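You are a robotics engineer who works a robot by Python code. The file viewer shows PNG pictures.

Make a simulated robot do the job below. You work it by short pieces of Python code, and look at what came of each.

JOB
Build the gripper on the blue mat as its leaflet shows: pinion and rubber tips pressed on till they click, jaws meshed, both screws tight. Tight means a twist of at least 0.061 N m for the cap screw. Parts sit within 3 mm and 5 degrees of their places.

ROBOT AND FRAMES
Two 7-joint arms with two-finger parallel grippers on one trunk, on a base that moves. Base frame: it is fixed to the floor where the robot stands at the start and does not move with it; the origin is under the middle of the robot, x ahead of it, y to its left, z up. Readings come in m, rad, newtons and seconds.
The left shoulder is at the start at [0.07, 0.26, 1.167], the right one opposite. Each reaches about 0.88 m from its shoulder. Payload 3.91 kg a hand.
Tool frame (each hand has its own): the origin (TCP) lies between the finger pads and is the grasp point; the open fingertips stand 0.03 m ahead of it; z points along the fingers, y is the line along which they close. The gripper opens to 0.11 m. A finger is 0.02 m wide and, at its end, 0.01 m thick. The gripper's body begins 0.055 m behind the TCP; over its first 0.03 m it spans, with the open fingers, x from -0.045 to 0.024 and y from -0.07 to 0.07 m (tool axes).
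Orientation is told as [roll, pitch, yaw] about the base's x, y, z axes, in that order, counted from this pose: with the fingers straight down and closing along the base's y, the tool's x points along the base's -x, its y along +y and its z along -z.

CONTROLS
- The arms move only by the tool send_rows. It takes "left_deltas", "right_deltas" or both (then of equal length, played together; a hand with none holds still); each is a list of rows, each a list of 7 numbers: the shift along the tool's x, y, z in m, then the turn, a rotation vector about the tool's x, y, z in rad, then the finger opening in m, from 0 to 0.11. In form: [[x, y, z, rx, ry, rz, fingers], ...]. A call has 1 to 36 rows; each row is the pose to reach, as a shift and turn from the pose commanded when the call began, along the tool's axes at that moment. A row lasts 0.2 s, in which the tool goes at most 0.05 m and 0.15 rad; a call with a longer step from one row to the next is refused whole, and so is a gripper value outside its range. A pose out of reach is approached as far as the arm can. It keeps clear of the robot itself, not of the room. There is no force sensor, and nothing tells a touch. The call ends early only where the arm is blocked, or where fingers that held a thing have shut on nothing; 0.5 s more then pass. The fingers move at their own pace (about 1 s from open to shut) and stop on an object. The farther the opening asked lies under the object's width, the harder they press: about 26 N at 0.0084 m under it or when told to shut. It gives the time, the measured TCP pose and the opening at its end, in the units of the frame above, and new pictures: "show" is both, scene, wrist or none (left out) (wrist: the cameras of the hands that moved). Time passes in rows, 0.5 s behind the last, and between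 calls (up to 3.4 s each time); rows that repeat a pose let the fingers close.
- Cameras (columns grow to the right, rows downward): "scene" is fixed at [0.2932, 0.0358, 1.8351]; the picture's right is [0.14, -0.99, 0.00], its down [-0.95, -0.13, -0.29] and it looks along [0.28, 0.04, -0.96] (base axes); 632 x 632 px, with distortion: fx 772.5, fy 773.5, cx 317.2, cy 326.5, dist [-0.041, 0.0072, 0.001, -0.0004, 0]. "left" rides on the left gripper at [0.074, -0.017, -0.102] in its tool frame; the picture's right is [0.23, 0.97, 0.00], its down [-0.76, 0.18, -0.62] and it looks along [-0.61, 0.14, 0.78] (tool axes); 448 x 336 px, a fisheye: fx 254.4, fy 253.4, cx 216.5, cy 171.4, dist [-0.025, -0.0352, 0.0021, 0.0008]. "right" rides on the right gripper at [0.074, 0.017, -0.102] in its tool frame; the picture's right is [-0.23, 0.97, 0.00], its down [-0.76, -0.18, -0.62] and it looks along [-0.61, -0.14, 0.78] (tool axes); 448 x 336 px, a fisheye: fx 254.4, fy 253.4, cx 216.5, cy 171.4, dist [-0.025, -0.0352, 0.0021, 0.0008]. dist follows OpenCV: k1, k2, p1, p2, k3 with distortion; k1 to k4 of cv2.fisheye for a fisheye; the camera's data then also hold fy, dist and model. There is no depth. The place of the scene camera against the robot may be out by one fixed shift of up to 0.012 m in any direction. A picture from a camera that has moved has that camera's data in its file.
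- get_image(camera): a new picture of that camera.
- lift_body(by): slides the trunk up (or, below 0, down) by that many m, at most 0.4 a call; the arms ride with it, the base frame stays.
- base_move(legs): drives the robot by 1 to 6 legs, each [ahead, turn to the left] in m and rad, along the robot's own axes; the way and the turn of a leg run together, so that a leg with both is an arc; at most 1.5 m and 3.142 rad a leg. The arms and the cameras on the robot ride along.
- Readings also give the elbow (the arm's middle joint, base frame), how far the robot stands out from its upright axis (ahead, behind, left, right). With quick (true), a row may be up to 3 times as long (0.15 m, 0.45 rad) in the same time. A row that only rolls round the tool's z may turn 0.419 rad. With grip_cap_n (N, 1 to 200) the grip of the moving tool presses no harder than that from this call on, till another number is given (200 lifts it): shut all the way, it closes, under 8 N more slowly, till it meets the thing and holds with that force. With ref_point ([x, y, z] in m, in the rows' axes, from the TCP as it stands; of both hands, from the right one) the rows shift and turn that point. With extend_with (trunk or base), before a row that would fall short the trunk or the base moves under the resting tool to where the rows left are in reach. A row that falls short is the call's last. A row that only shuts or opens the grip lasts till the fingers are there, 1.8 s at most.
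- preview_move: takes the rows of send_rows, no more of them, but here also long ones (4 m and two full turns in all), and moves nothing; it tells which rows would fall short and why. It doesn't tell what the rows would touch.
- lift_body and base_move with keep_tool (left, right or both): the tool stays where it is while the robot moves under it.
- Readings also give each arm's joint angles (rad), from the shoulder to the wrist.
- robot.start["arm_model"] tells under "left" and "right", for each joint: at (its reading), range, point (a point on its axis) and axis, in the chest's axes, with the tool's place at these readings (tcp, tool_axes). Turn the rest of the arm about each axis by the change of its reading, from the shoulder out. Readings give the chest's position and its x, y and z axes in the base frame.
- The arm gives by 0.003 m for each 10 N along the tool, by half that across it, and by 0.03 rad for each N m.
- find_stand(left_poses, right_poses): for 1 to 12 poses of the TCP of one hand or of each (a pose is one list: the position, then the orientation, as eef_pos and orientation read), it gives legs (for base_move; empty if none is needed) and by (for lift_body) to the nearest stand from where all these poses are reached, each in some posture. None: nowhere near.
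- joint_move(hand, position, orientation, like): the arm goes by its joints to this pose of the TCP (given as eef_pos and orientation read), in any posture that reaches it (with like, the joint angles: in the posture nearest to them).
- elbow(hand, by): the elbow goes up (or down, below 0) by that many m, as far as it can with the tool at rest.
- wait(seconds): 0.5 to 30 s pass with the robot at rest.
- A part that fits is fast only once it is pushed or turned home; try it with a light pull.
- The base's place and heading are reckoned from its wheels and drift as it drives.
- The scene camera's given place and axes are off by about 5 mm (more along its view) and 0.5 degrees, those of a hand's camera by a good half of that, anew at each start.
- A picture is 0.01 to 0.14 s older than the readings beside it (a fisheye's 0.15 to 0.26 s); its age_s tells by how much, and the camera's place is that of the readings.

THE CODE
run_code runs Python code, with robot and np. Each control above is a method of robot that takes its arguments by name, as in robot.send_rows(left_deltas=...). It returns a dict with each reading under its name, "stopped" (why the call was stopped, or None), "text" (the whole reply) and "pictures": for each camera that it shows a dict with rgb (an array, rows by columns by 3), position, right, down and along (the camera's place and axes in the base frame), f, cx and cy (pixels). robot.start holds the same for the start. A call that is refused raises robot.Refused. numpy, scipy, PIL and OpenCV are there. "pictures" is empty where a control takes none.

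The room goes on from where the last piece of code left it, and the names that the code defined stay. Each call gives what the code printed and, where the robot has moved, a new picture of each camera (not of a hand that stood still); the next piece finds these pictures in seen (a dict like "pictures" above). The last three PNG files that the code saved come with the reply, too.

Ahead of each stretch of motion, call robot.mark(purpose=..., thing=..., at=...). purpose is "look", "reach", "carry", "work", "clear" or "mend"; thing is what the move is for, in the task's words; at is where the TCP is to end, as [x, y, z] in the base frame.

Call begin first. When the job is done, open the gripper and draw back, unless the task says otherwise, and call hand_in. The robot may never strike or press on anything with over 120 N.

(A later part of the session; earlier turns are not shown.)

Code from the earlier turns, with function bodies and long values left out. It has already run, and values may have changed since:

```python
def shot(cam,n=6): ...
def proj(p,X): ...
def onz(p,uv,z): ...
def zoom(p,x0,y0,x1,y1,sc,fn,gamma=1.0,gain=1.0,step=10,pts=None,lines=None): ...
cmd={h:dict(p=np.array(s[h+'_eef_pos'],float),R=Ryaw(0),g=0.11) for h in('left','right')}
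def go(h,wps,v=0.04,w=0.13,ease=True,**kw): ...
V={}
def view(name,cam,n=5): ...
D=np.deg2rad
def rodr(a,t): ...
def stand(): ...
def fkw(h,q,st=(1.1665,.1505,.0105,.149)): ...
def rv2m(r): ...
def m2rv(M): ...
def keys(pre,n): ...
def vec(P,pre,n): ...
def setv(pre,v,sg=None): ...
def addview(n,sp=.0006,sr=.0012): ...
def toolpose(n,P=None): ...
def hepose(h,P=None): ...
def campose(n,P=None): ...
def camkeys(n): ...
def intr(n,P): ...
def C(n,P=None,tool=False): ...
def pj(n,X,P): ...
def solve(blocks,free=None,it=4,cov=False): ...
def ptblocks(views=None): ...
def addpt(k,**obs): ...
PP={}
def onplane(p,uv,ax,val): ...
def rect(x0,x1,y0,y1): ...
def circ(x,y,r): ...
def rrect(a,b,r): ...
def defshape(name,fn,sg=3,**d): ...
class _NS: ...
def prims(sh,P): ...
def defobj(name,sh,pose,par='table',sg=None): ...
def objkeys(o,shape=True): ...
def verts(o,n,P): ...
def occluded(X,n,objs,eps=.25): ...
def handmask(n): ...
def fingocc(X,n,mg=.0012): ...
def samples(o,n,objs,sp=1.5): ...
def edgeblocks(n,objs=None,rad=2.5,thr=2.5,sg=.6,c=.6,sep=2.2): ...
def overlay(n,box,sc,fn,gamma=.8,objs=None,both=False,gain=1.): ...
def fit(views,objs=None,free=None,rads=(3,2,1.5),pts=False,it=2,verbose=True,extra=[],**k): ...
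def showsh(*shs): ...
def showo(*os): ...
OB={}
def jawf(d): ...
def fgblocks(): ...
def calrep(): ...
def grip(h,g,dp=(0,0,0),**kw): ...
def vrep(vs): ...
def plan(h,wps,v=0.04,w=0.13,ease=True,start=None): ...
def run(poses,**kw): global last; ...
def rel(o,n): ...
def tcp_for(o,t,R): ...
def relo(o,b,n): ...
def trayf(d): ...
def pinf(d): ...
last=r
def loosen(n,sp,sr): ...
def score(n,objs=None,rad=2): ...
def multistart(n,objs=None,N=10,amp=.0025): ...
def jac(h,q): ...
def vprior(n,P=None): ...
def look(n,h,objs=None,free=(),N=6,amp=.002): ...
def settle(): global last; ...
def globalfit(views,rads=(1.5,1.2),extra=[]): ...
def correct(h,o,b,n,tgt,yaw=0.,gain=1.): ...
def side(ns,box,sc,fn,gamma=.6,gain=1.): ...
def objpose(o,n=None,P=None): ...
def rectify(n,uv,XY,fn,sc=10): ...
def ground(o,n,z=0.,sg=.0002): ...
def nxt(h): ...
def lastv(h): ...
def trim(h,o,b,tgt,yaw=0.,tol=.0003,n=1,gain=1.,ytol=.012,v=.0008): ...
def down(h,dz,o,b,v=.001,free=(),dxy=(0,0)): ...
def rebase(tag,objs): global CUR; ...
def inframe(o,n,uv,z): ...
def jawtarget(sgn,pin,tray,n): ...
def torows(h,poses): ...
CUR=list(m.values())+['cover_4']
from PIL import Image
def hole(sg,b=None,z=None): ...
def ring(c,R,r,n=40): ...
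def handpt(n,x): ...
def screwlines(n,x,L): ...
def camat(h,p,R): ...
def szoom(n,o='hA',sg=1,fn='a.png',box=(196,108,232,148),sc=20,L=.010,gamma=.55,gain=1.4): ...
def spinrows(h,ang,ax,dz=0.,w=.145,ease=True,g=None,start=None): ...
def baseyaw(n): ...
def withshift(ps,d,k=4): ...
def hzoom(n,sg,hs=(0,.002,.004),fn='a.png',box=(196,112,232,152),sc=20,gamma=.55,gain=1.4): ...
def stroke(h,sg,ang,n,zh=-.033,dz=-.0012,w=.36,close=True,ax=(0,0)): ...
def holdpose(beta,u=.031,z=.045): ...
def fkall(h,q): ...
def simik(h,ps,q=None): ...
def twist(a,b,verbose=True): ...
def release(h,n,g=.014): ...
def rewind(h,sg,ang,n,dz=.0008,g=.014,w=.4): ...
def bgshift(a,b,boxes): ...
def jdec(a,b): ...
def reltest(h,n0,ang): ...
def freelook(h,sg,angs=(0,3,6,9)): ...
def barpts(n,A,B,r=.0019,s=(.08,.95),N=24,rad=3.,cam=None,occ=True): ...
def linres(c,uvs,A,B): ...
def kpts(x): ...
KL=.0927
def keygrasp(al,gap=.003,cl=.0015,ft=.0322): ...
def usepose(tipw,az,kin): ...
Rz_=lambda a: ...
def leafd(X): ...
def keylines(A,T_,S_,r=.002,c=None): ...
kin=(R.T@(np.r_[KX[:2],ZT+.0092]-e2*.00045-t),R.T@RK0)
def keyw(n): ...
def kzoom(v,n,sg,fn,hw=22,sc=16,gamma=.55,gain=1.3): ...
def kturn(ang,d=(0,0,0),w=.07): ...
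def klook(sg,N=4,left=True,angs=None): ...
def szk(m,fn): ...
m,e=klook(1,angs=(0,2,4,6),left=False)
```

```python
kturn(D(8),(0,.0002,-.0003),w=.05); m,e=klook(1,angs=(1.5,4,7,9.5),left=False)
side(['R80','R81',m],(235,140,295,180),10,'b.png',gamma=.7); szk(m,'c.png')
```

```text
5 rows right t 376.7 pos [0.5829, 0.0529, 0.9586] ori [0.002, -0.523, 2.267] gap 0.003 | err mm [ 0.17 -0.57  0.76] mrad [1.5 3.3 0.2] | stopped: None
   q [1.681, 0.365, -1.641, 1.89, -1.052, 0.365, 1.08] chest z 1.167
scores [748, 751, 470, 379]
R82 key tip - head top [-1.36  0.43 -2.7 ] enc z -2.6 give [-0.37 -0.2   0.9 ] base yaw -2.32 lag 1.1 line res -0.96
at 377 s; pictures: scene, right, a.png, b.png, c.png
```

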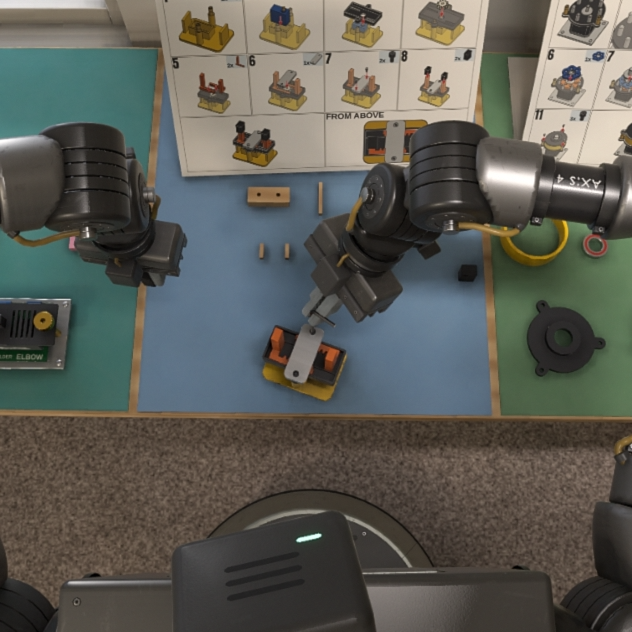

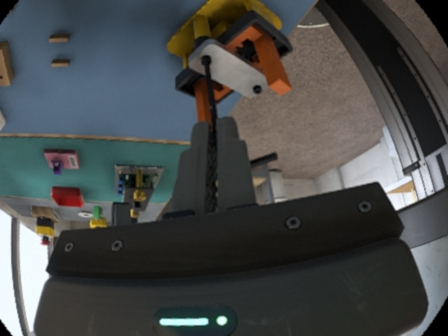

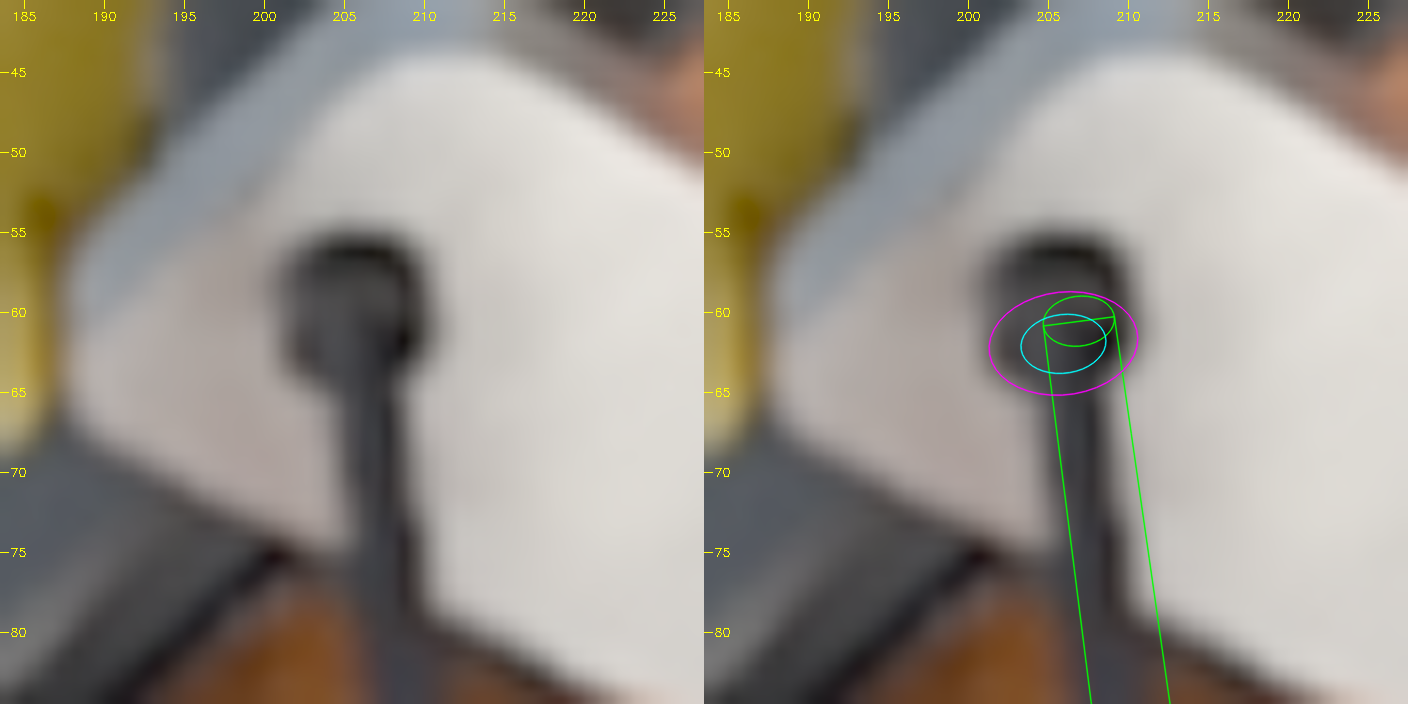

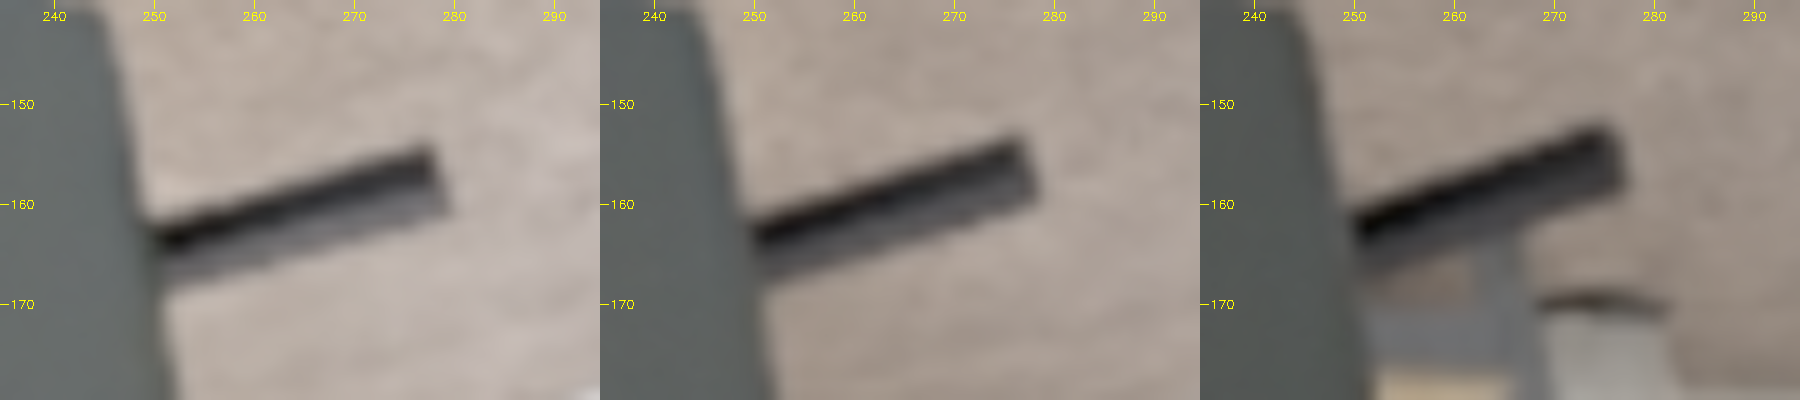

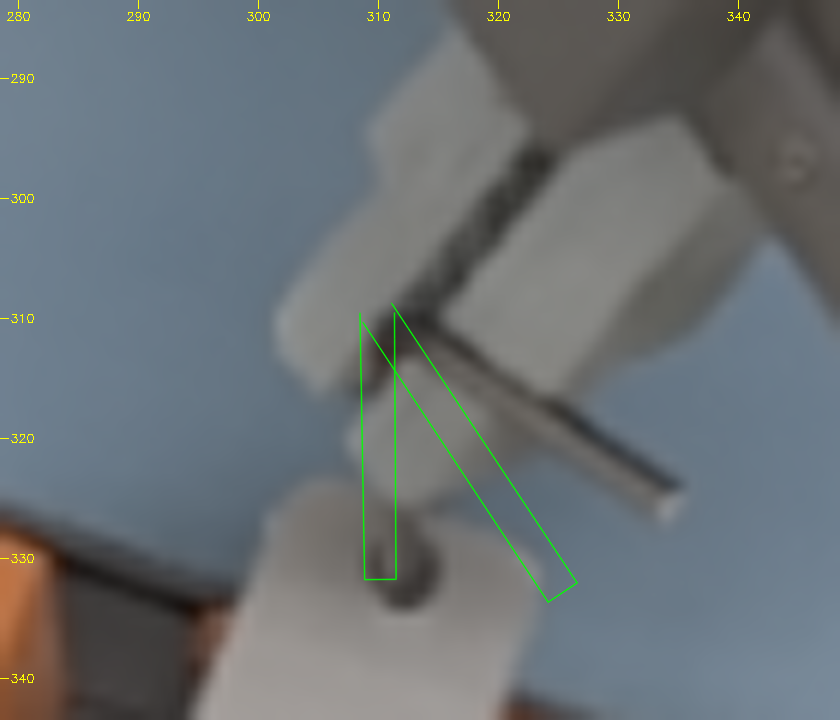

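```python
mm=[m]
for i in range(3):
    go('right',[(cmd['right']['p']+[0,0,-.002],None,None)],v=.001,ease=False); settle(); m,e=klook(1,angs=(2.3,3),left=False); mm.append(m)
    if e[2]<-.0042: break
side(mm,(245,143,290,175),10,'b.png',gamma=.7); szk(m,'c.png')
```

```text
2 rows right t 377.6 pos [0.5828, 0.0529, 0.9586] ori [0.002, -0.521, 2.267] gap 0.003 | err mm [ 0.07 -0.57  2.76] mrad [-0.1  2.   0.2] | stopped: None
   q [1.681, 0.363, -1.642, 1.888, -1.054, 0.365, 1.08] chest z 1.1672
scores [763, 761]
R83 key tip - head top [-1.38  0.46 -2.71] enc z -2.68 give [-0.58  0.06  2.82] base yaw -2.31 lag 1.6 line res -0.99
2 rows right t 378.7 pos [0.5831, 0.0527, 0.9585] ori [0.006, -0.526, 2.267] gap 0.0031 | err mm [ 0.37 -0.77  4.66] mrad [1.5 7.9 2.2] | stopped: None
   q [1.679, 0.367, -1.641, 1.885, -1.052, 0.367, 1.075] chest z 1.1658
scores [747, 749]
R84 key tip - head top [-1.32  0.43 -2.44] enc z -2.41 give [-0.42 -0.02  5.09] base yaw -2.4 lag 1.4 line res -0.99
2 rows right t 379.8 pos [0.5828, 0.0529, 0.9584] ori [-0.001, -0.526, 2.27] gap 0.0031 | err mm [ 0.07 -0.57  6.56] mrad [5.4 3.3 1.7] | stopped: None
   q [1.677, 0.365, -1.641, 1.885, -1.051, 0.365, 1.075] chest z 1.1658
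scores [772, 772]
R85 key tip - head top [-1.75  0.84 -2.72] enc z -2.76 give [-0.31  0.34  6.74] base yaw -2.5 lag 1.3 line res -1.01
at 380 s; pictures: scene, a.png, b.png, c.png
```

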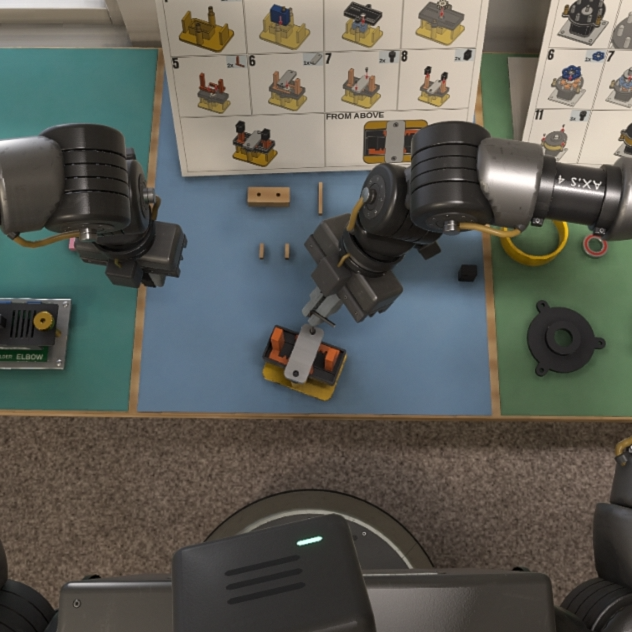

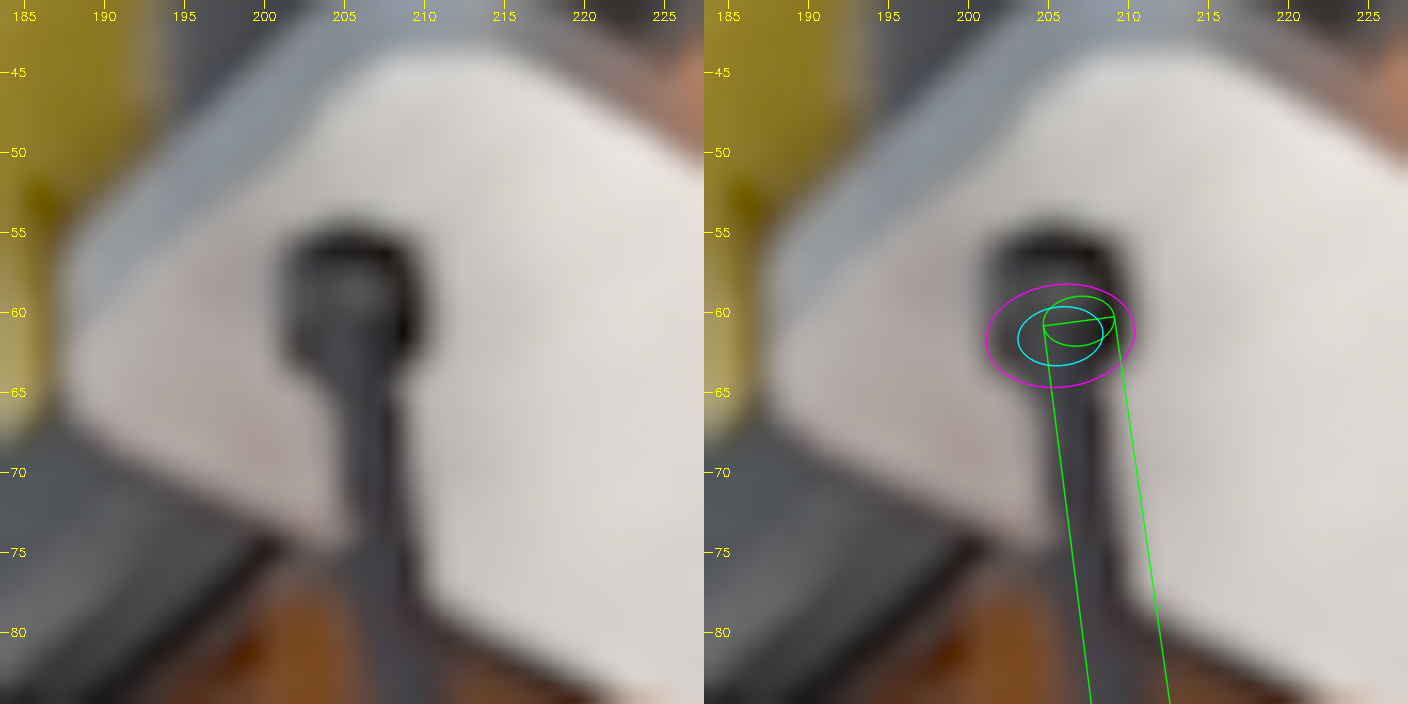

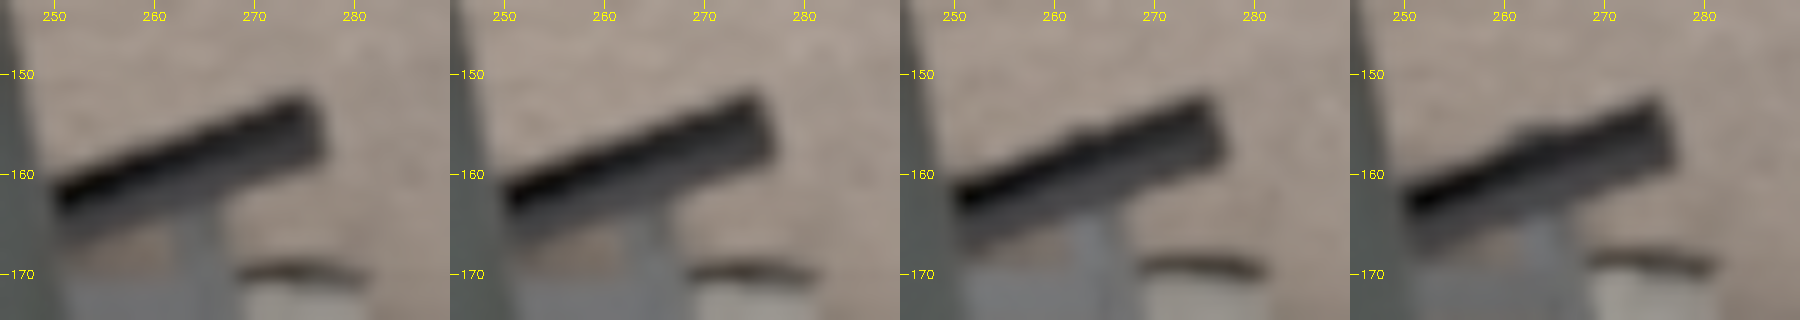

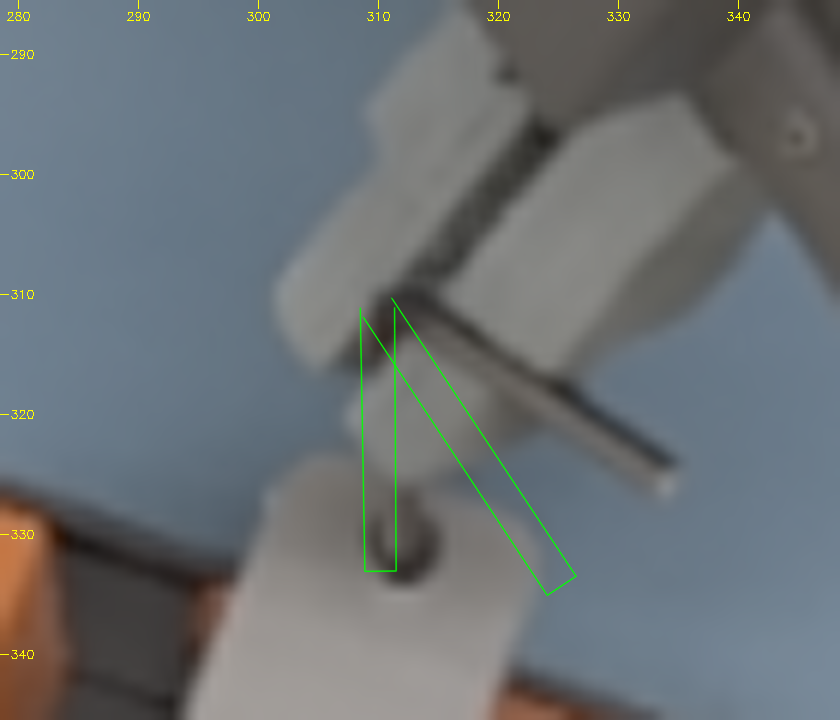

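```python
def kangle(m):
    """twist of the key in the pads, from the short arm's end in the hand picture"""
    c=C(m); A,T_,S_=keyw(m); ax=(T_-A)/KL; best_=None
    for a in np.arange(-40,12,1.):
        E=A+rodr(ax,D(a))@(S_-A); P_=barpts(m,A,E,r=.0018,s=(.68,.92),N=6,rad=1.5,occ=False)
        if len(P_)>=5:
            r=abs(np.mean(linres(c,np.array([p[0] for p in P_]),A,E)))
            v=np.mean([V[m]['f32'][int(round(p[0][1]-1)),int(round(p[0][0]))].mean() for p in P_])
            if best_ is None or r+v/20<best_[0]: best_=(r+v/20,a)
    return best_ and best_[1]
print([kangle(k) for k in('R73','R79','R80','R81','R82','R85')])
c=cmd['right']; ax=c['R']@(kin[0]+kin[1][:,2]*KL); st=dict(p=c['p']+[0,0,.006],R=c['R'],g=0.)
run({'right':[(c['p']+[0,0,z],c['R'],0.) for z in(.002,.004,.0054)]+spinrows('right',-D(9),ax,w=.05,start=st)}); settle()
m,e=klook(1,angs=(2.5,5,8,11),left=False); print(kangle(m))
side(['R82','R85',m],(235,140,295,180),10,'b.png',gamma=.7); szk(m,'c.png')
```

```text
[np.float64(3.0), np.float64(-3.0), np.float64(-11.0), np.float64(-14.0), np.float64(-18.0), np.float64(-17.0)]
9 rows right t 382.3 pos [0.581, 0.051, 0.9583] ori [-0.002, -0.522, 2.116] gap 0.003 | err mm [ 0.53 -0.87  0.46] mrad [ 2.9 -0.4  4.3] | stopped: None
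   q [1.658, 0.401, -1.607, 1.967, -1.042, 0.258, 1.255] chest z 1.1654
scores [737, 737, 726, 345]
R86 key tip - head top [-0.89  0.71 -2.1 ] enc z -2.25 give [0.51 0.07 1.25] base yaw -3.5 lag 0.4 line res -0.96
-17.0
at 383 s; pictures: scene, right, a.png, b.png, c.png
```

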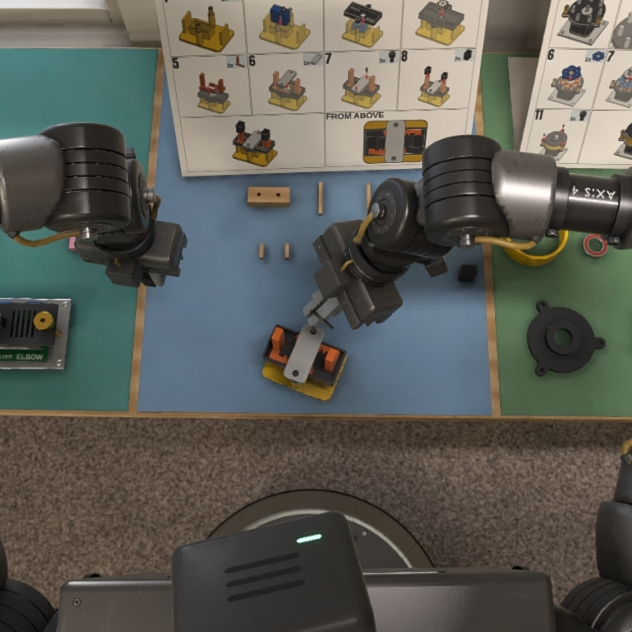

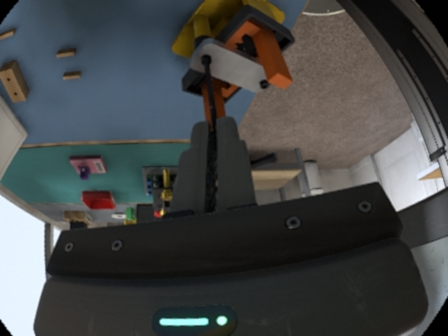

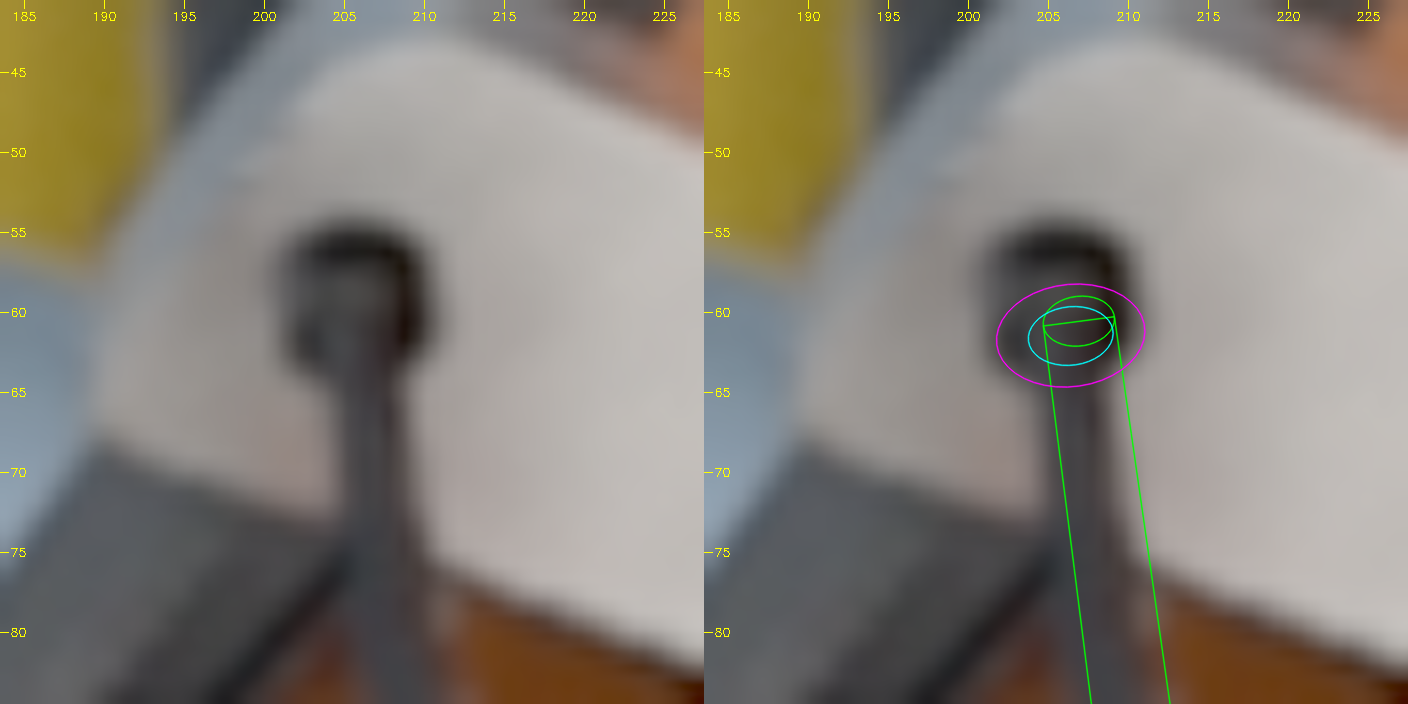

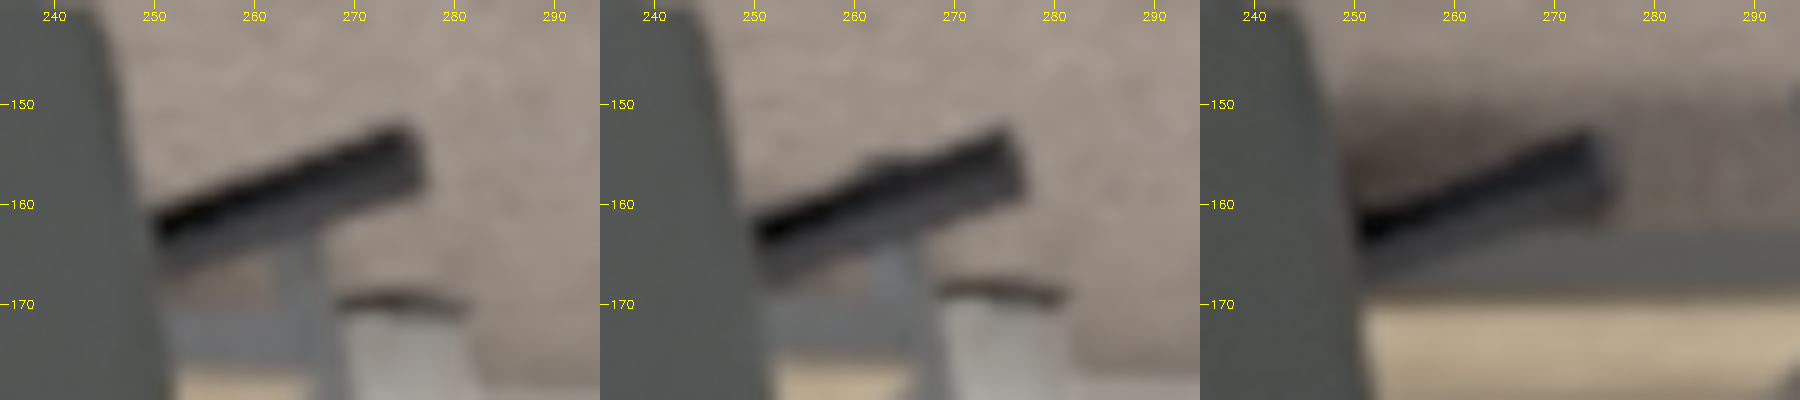

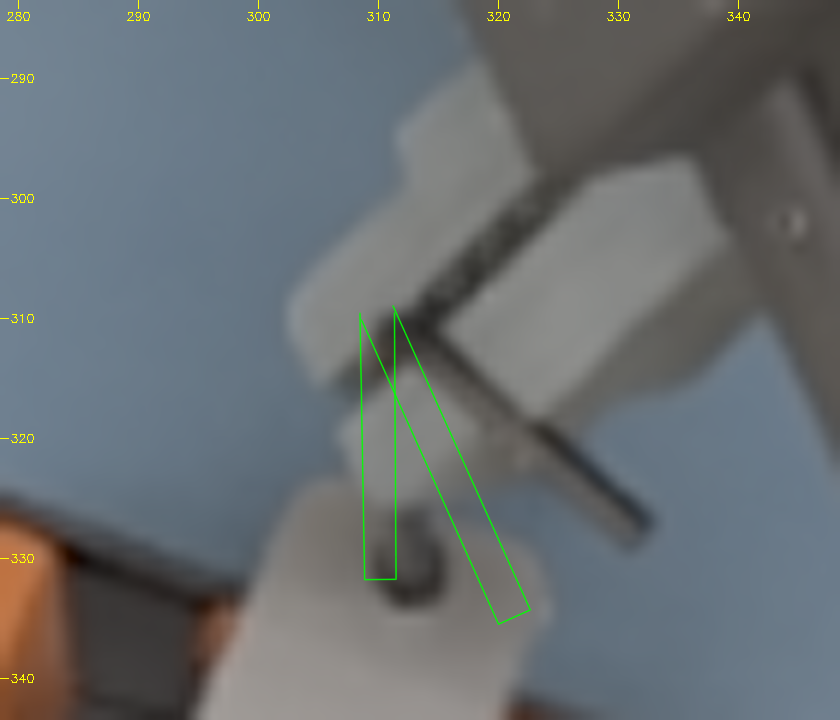

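```python
kturn(D(15),(0,0,0),w=.06); mp_=m; m,e=klook(1,angs=(3.5,7,11,15,18),left=False)
side(['R85',mp_,m],(235,140,295,180),10,'b.png',gamma=.7); szk(m,'c.png')
```

```text
7 rows right t 384.7 pos [0.5751, 0.0515, 0.9591] ori [0.005, -0.519, 1.848] gap 0.003 | err mm [-1.14  1.46  1.26] mrad [-1.9  3.9  1.5] | stopped: None
   q [1.655, 0.428, -1.599, 2.082, -1.019, 0.087, 1.567] chest z 1.1655
scores [787, 790, 375, 334, 305]
R87 key tip - head top [-0.73  1.38 -2.17] enc z -2.02 give [-0.99  0.83  1.48] base yaw -6.03 lag 1.0 line res -0.76
at 385 s; pictures: scene, right, a.png, b.png, c.png
```

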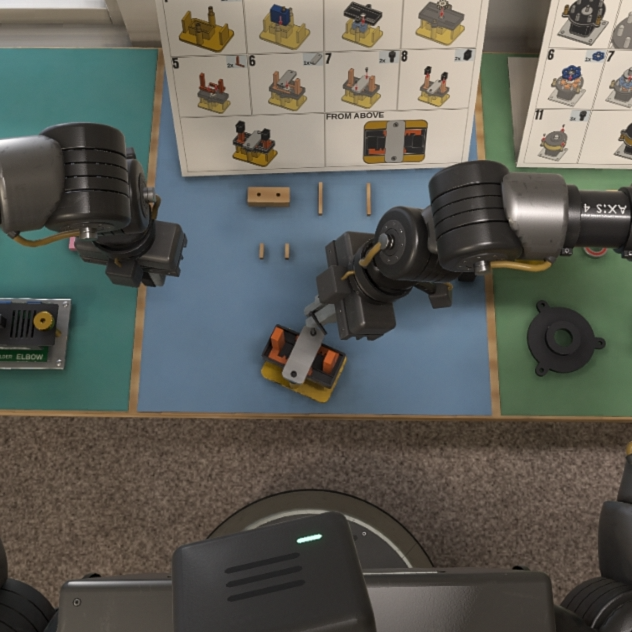

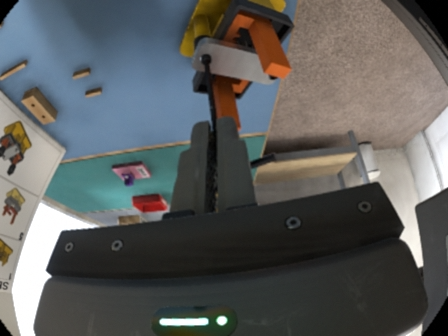

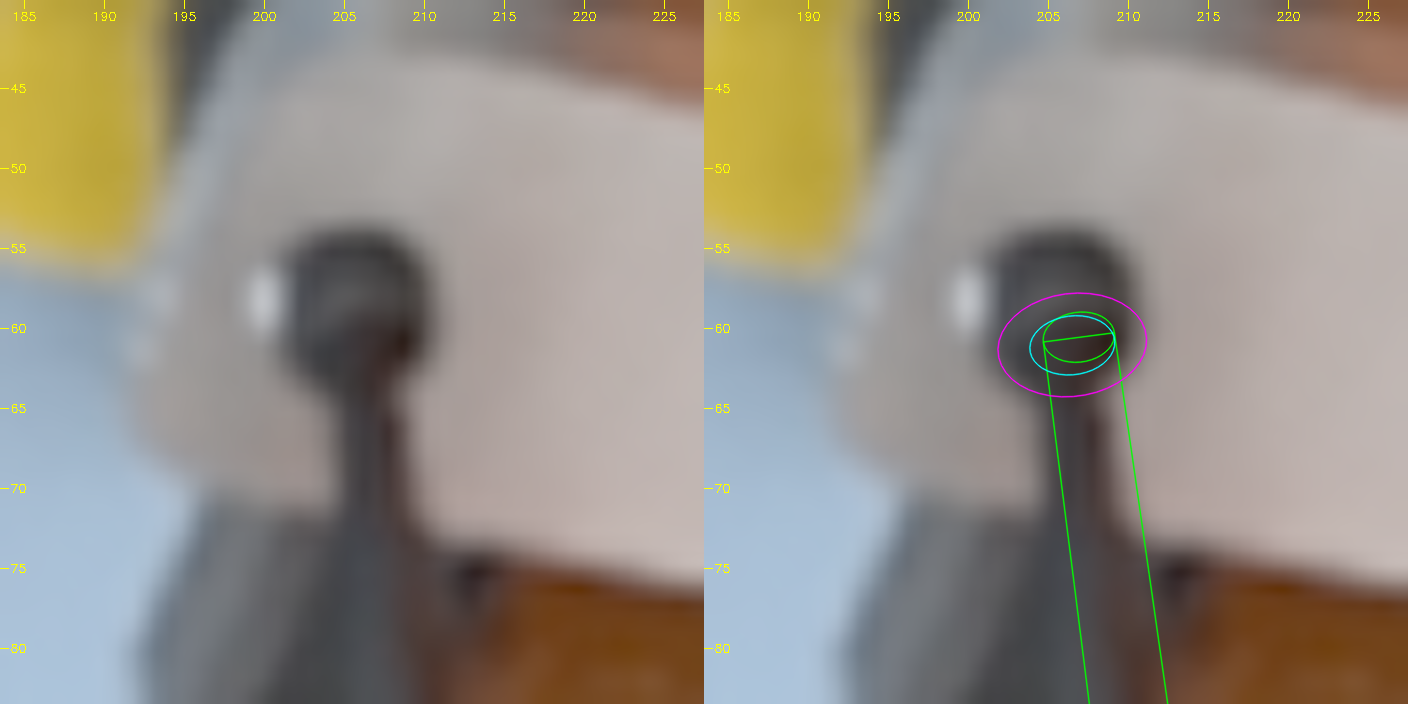

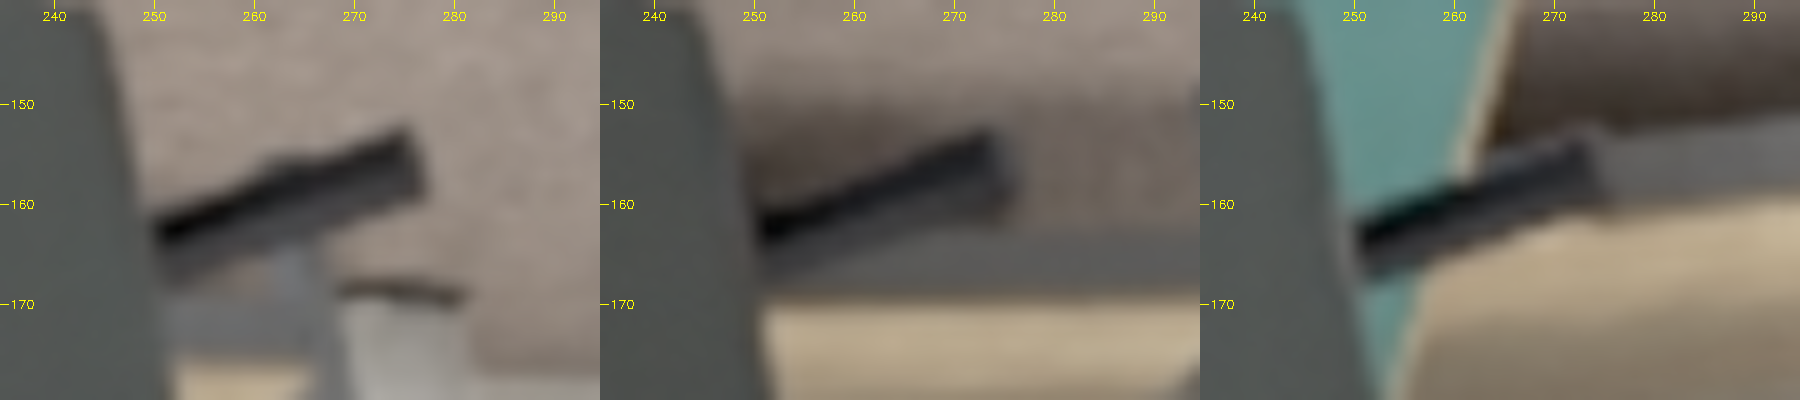

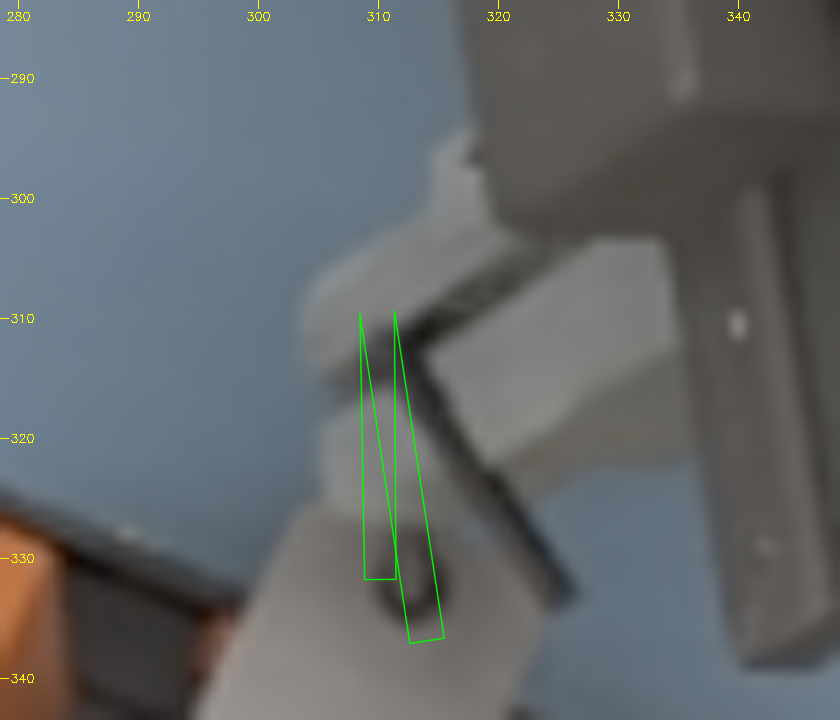

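```python
kturn(D(15),(0,0,0),w=.06); mp_=m; m,e=klook(1,angs=(6,9.5,13,17,21),left=False)
side(['R86',mp_,m],(235,140,295,180),10,'b.png',gamma=.7); szk(m,'c.png'); print(last['right_elbow'])
```

```text
7 rows right t 386.8 pos [0.5701, 0.0494, 0.9587] ori [0.005, -0.52, 1.585] gap 0.003 | err mm [-1.58  0.03  0.86] mrad [0.2 4.2 0.3] | stopped: None
   q [1.655, 0.426, -1.59, 2.192, -1.045, -0.094, 1.895] chest z 1.1654
scores [701, 700, 356, 336, 298]
R88 key tip - head top [-0.28  2.06 -2.31] enc z -2.66 give [-0.78  0.53  0.84] base yaw -9.71 lag -1.8 line res -1.1
[0.6313, -0.311, 1.1964]
at 387 s; pictures: scene, right, a.png, b.png, c.png
```

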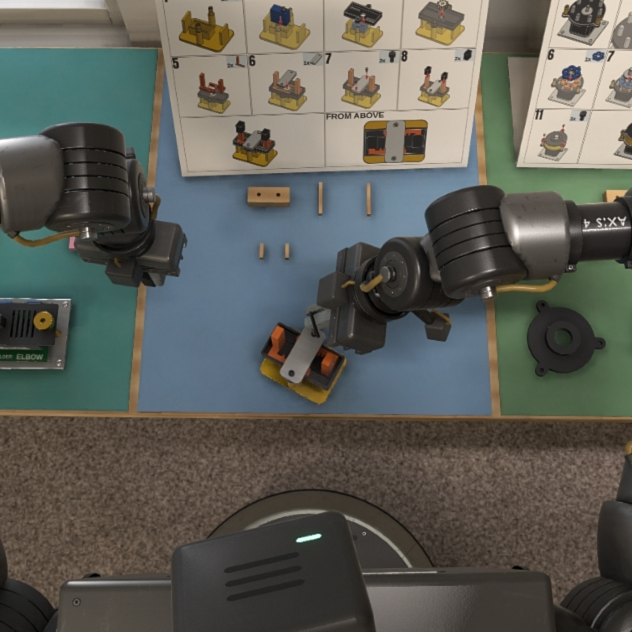

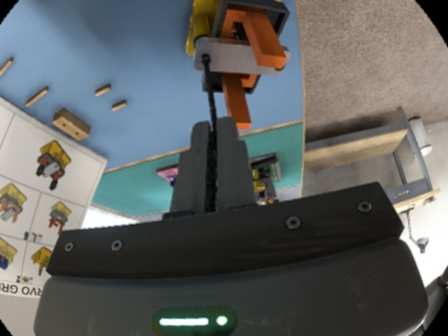

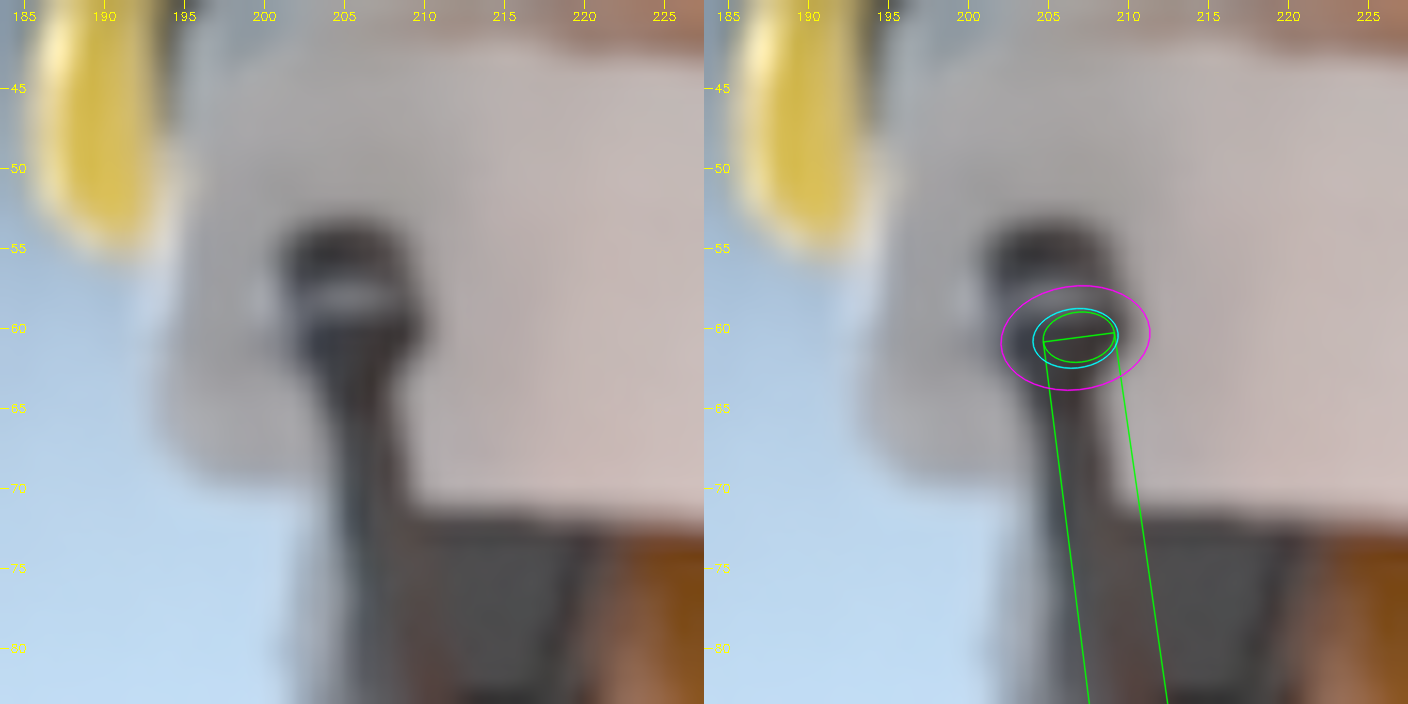

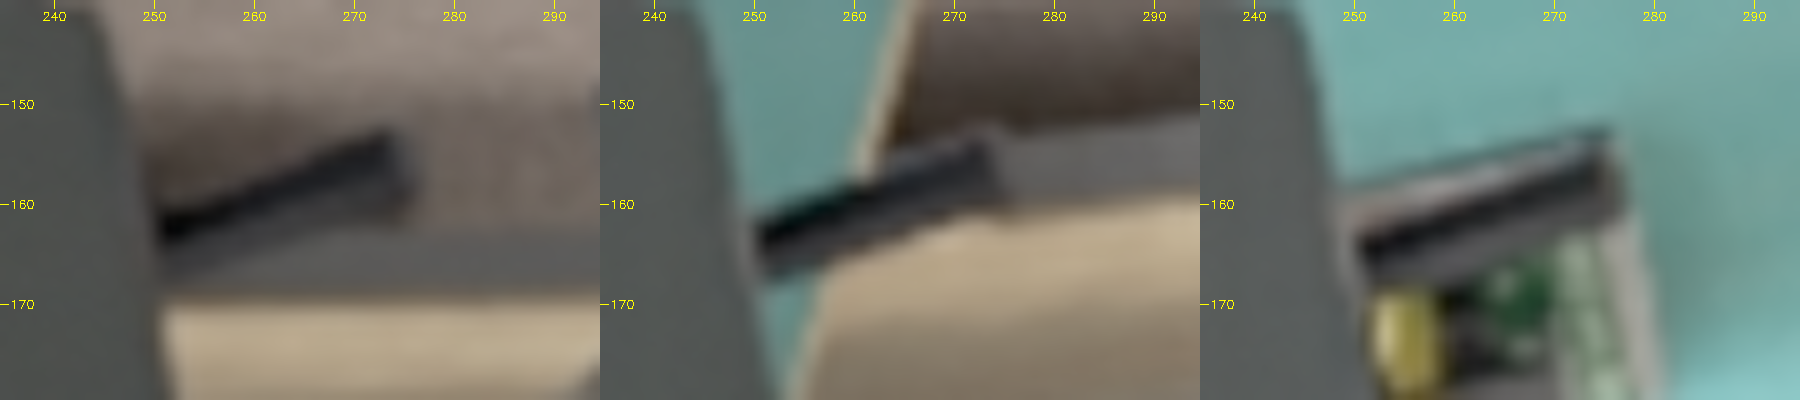

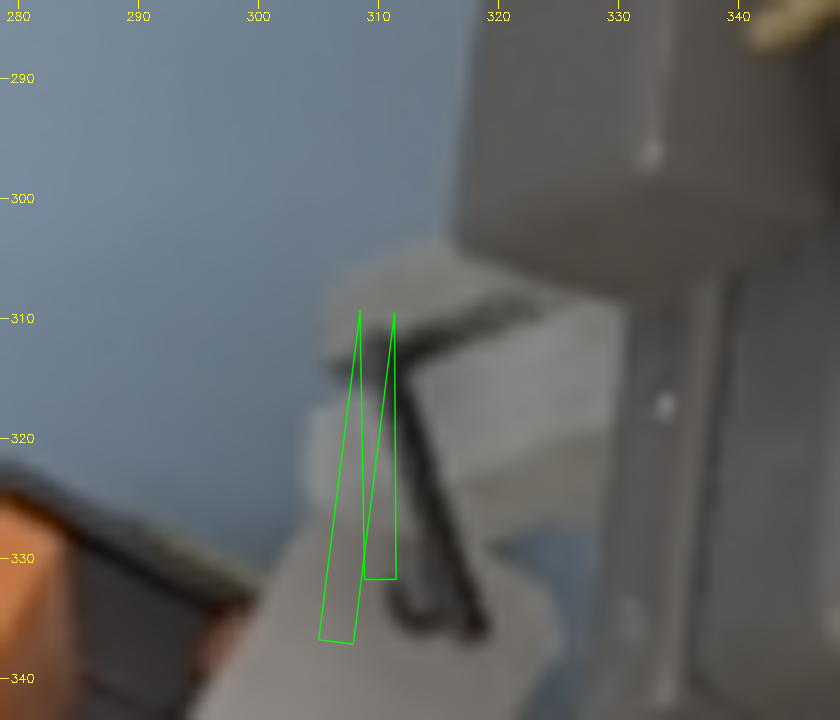

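```python
print([ (o,np.round(np.rad2deg(PP[f'o:{o}:5']),1),np.round(vec(PP,'o:'+o,2),3)) for o in OB if o.startswith('base') and OB[o]['par']=='table'])
c=cmd['right']; ax=c['R']@(kin[0]+kin[1][:,2]*KL)+np.array([0,-.002,0])
robot.mark(purpose='carry',thing='hex key (to the second cap screw)',at=[float(x) for x in hole(-1)+[.017,.008,.097]])
ps=spinrows('right',D(2),ax,dz=.001,w=.04,ease=False); p1,R1_,_=ps[-1]
ps+=[(p1+[0,0,z],R1_,0.) for z in(.0015,.004,.008,.013,.016,.017)]
run({'right':ps}); settle()
mp=rebase(7,CUR); COV=CUR[4]
view('S13','scene',12); addview('S13'); V['S13']['objs']=list(CUR)
h2=onz(C('S13'),(291,373),.865); yw=D(-110.4); ctr=h2[:2]+.030*np.array([-np.sin(yw),np.cos(yw)])
setv('o:'+CUR[0],[ctr[0],ctr[1],0,0,0,yw],[.002,.002,1e-6,1e-6,1e-6,.02])
fit(['S13'],objs=CUR,free=lambda k:k.startswith('o:'+CUR[0]),rads=(3,2,1.5,1.2)); showo(CUR[0])
overlay('S13',(250,295,360,410),7,'c.png',both=True)
m=nxt('right'); look(m,'right',N=8); n=nxt('left'); look(n,'left',N=6)
for v,box,sc,fn in((m,(180,35,240,125),9,'a.png'),(n,(375,150,435,225),11,'b.png')):
    c=C(v); c['f32']=V[v]['f32']; zoom(c,*box,sc,fn,gamma=.6); a=np.array(Image.open(fn)); zoom(c,*box,sc,fn,gamma=.6,lines=keylines(*keyw(m),r=.0017,c=c)); Image.fromarray(np.hstack([a,np.array(Image.open(fn))])).save(fn)
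```

```text
[('base', np.float64(-93.5), array([0.548, 0.074])), ('base0', np.float64(-93.7), array([0.549, 0.075])), ('base_2', np.float64(-93.4), array([0.547, 0.074])), ('base_3', np.float64(-93.4), array([0.547, 0.074])), ('base_4', np.float64(-93.4), array([0.547, 0.074])), ('base_5', np.float64(-93.4), array([0.547, 0.074])), ('base_6', np.float64(-100.7), array([0.544, 0.073]))]
7 rows right t 388.9 pos [0.5714, 0.048, 0.9749] ori [-0.002, -0.519, 1.623] gap 0.003 | err mm [-0.82 -1.39 -0.94] mrad [-0.7 -1.9 -0.1] | stopped: None
   q [1.688, 0.429, -1.566, 2.192, -1.058, -0.042, 1.883] chest z 1.1654
S13/base_7 185 0.27; S13/tray_7 133 0.16; S13/jawP_7 78 0.24; S13/jawQ_7 56 0.29; S13/cover_7 124 0.25
base_7 [543.23  73.06  -0.  ] deg [  -0.      0.   -111.09] sd [0.06 0.05 0.   0.   0.   1.75]
scores [583, 580, 576, 531, 501, 495, 359, 354]
R89/base_7 78 0.42; R89/tray_7 167 0.28; R89/jawP_7 145 0.35; R89/jawQ_7 137 0.40; R89/cover_7 133 0.45
R89 tool [570.71  45.95 976.61] [ -0.11 -29.79  92.8 ] off [-1.51 -3.43  0.77  0.19 -1.81 -3.44] prior [-1.25 -0.74 -0.71 -1.3  -2.22 -0.34]
scores [492, 492, 492, 492, 326, 326]
L96/base_7 131 0.31; L96/tray_7 119 0.22; L96/jawP_7 61 0.53; L96/jawQ_7 65 0.30; L96/cover_7 108 0.23
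L96 tool [599.97 271.52 955.29] [ -0.02  -0.29 177.97] off [-0.03  1.52  0.29  0.58  5.09 -0.45] prior [-0.25  1.48  0.97  0.11  2.49 -0.6 ]
at 389 s; pictures: scene, right, c.png, a.png, b.png
```

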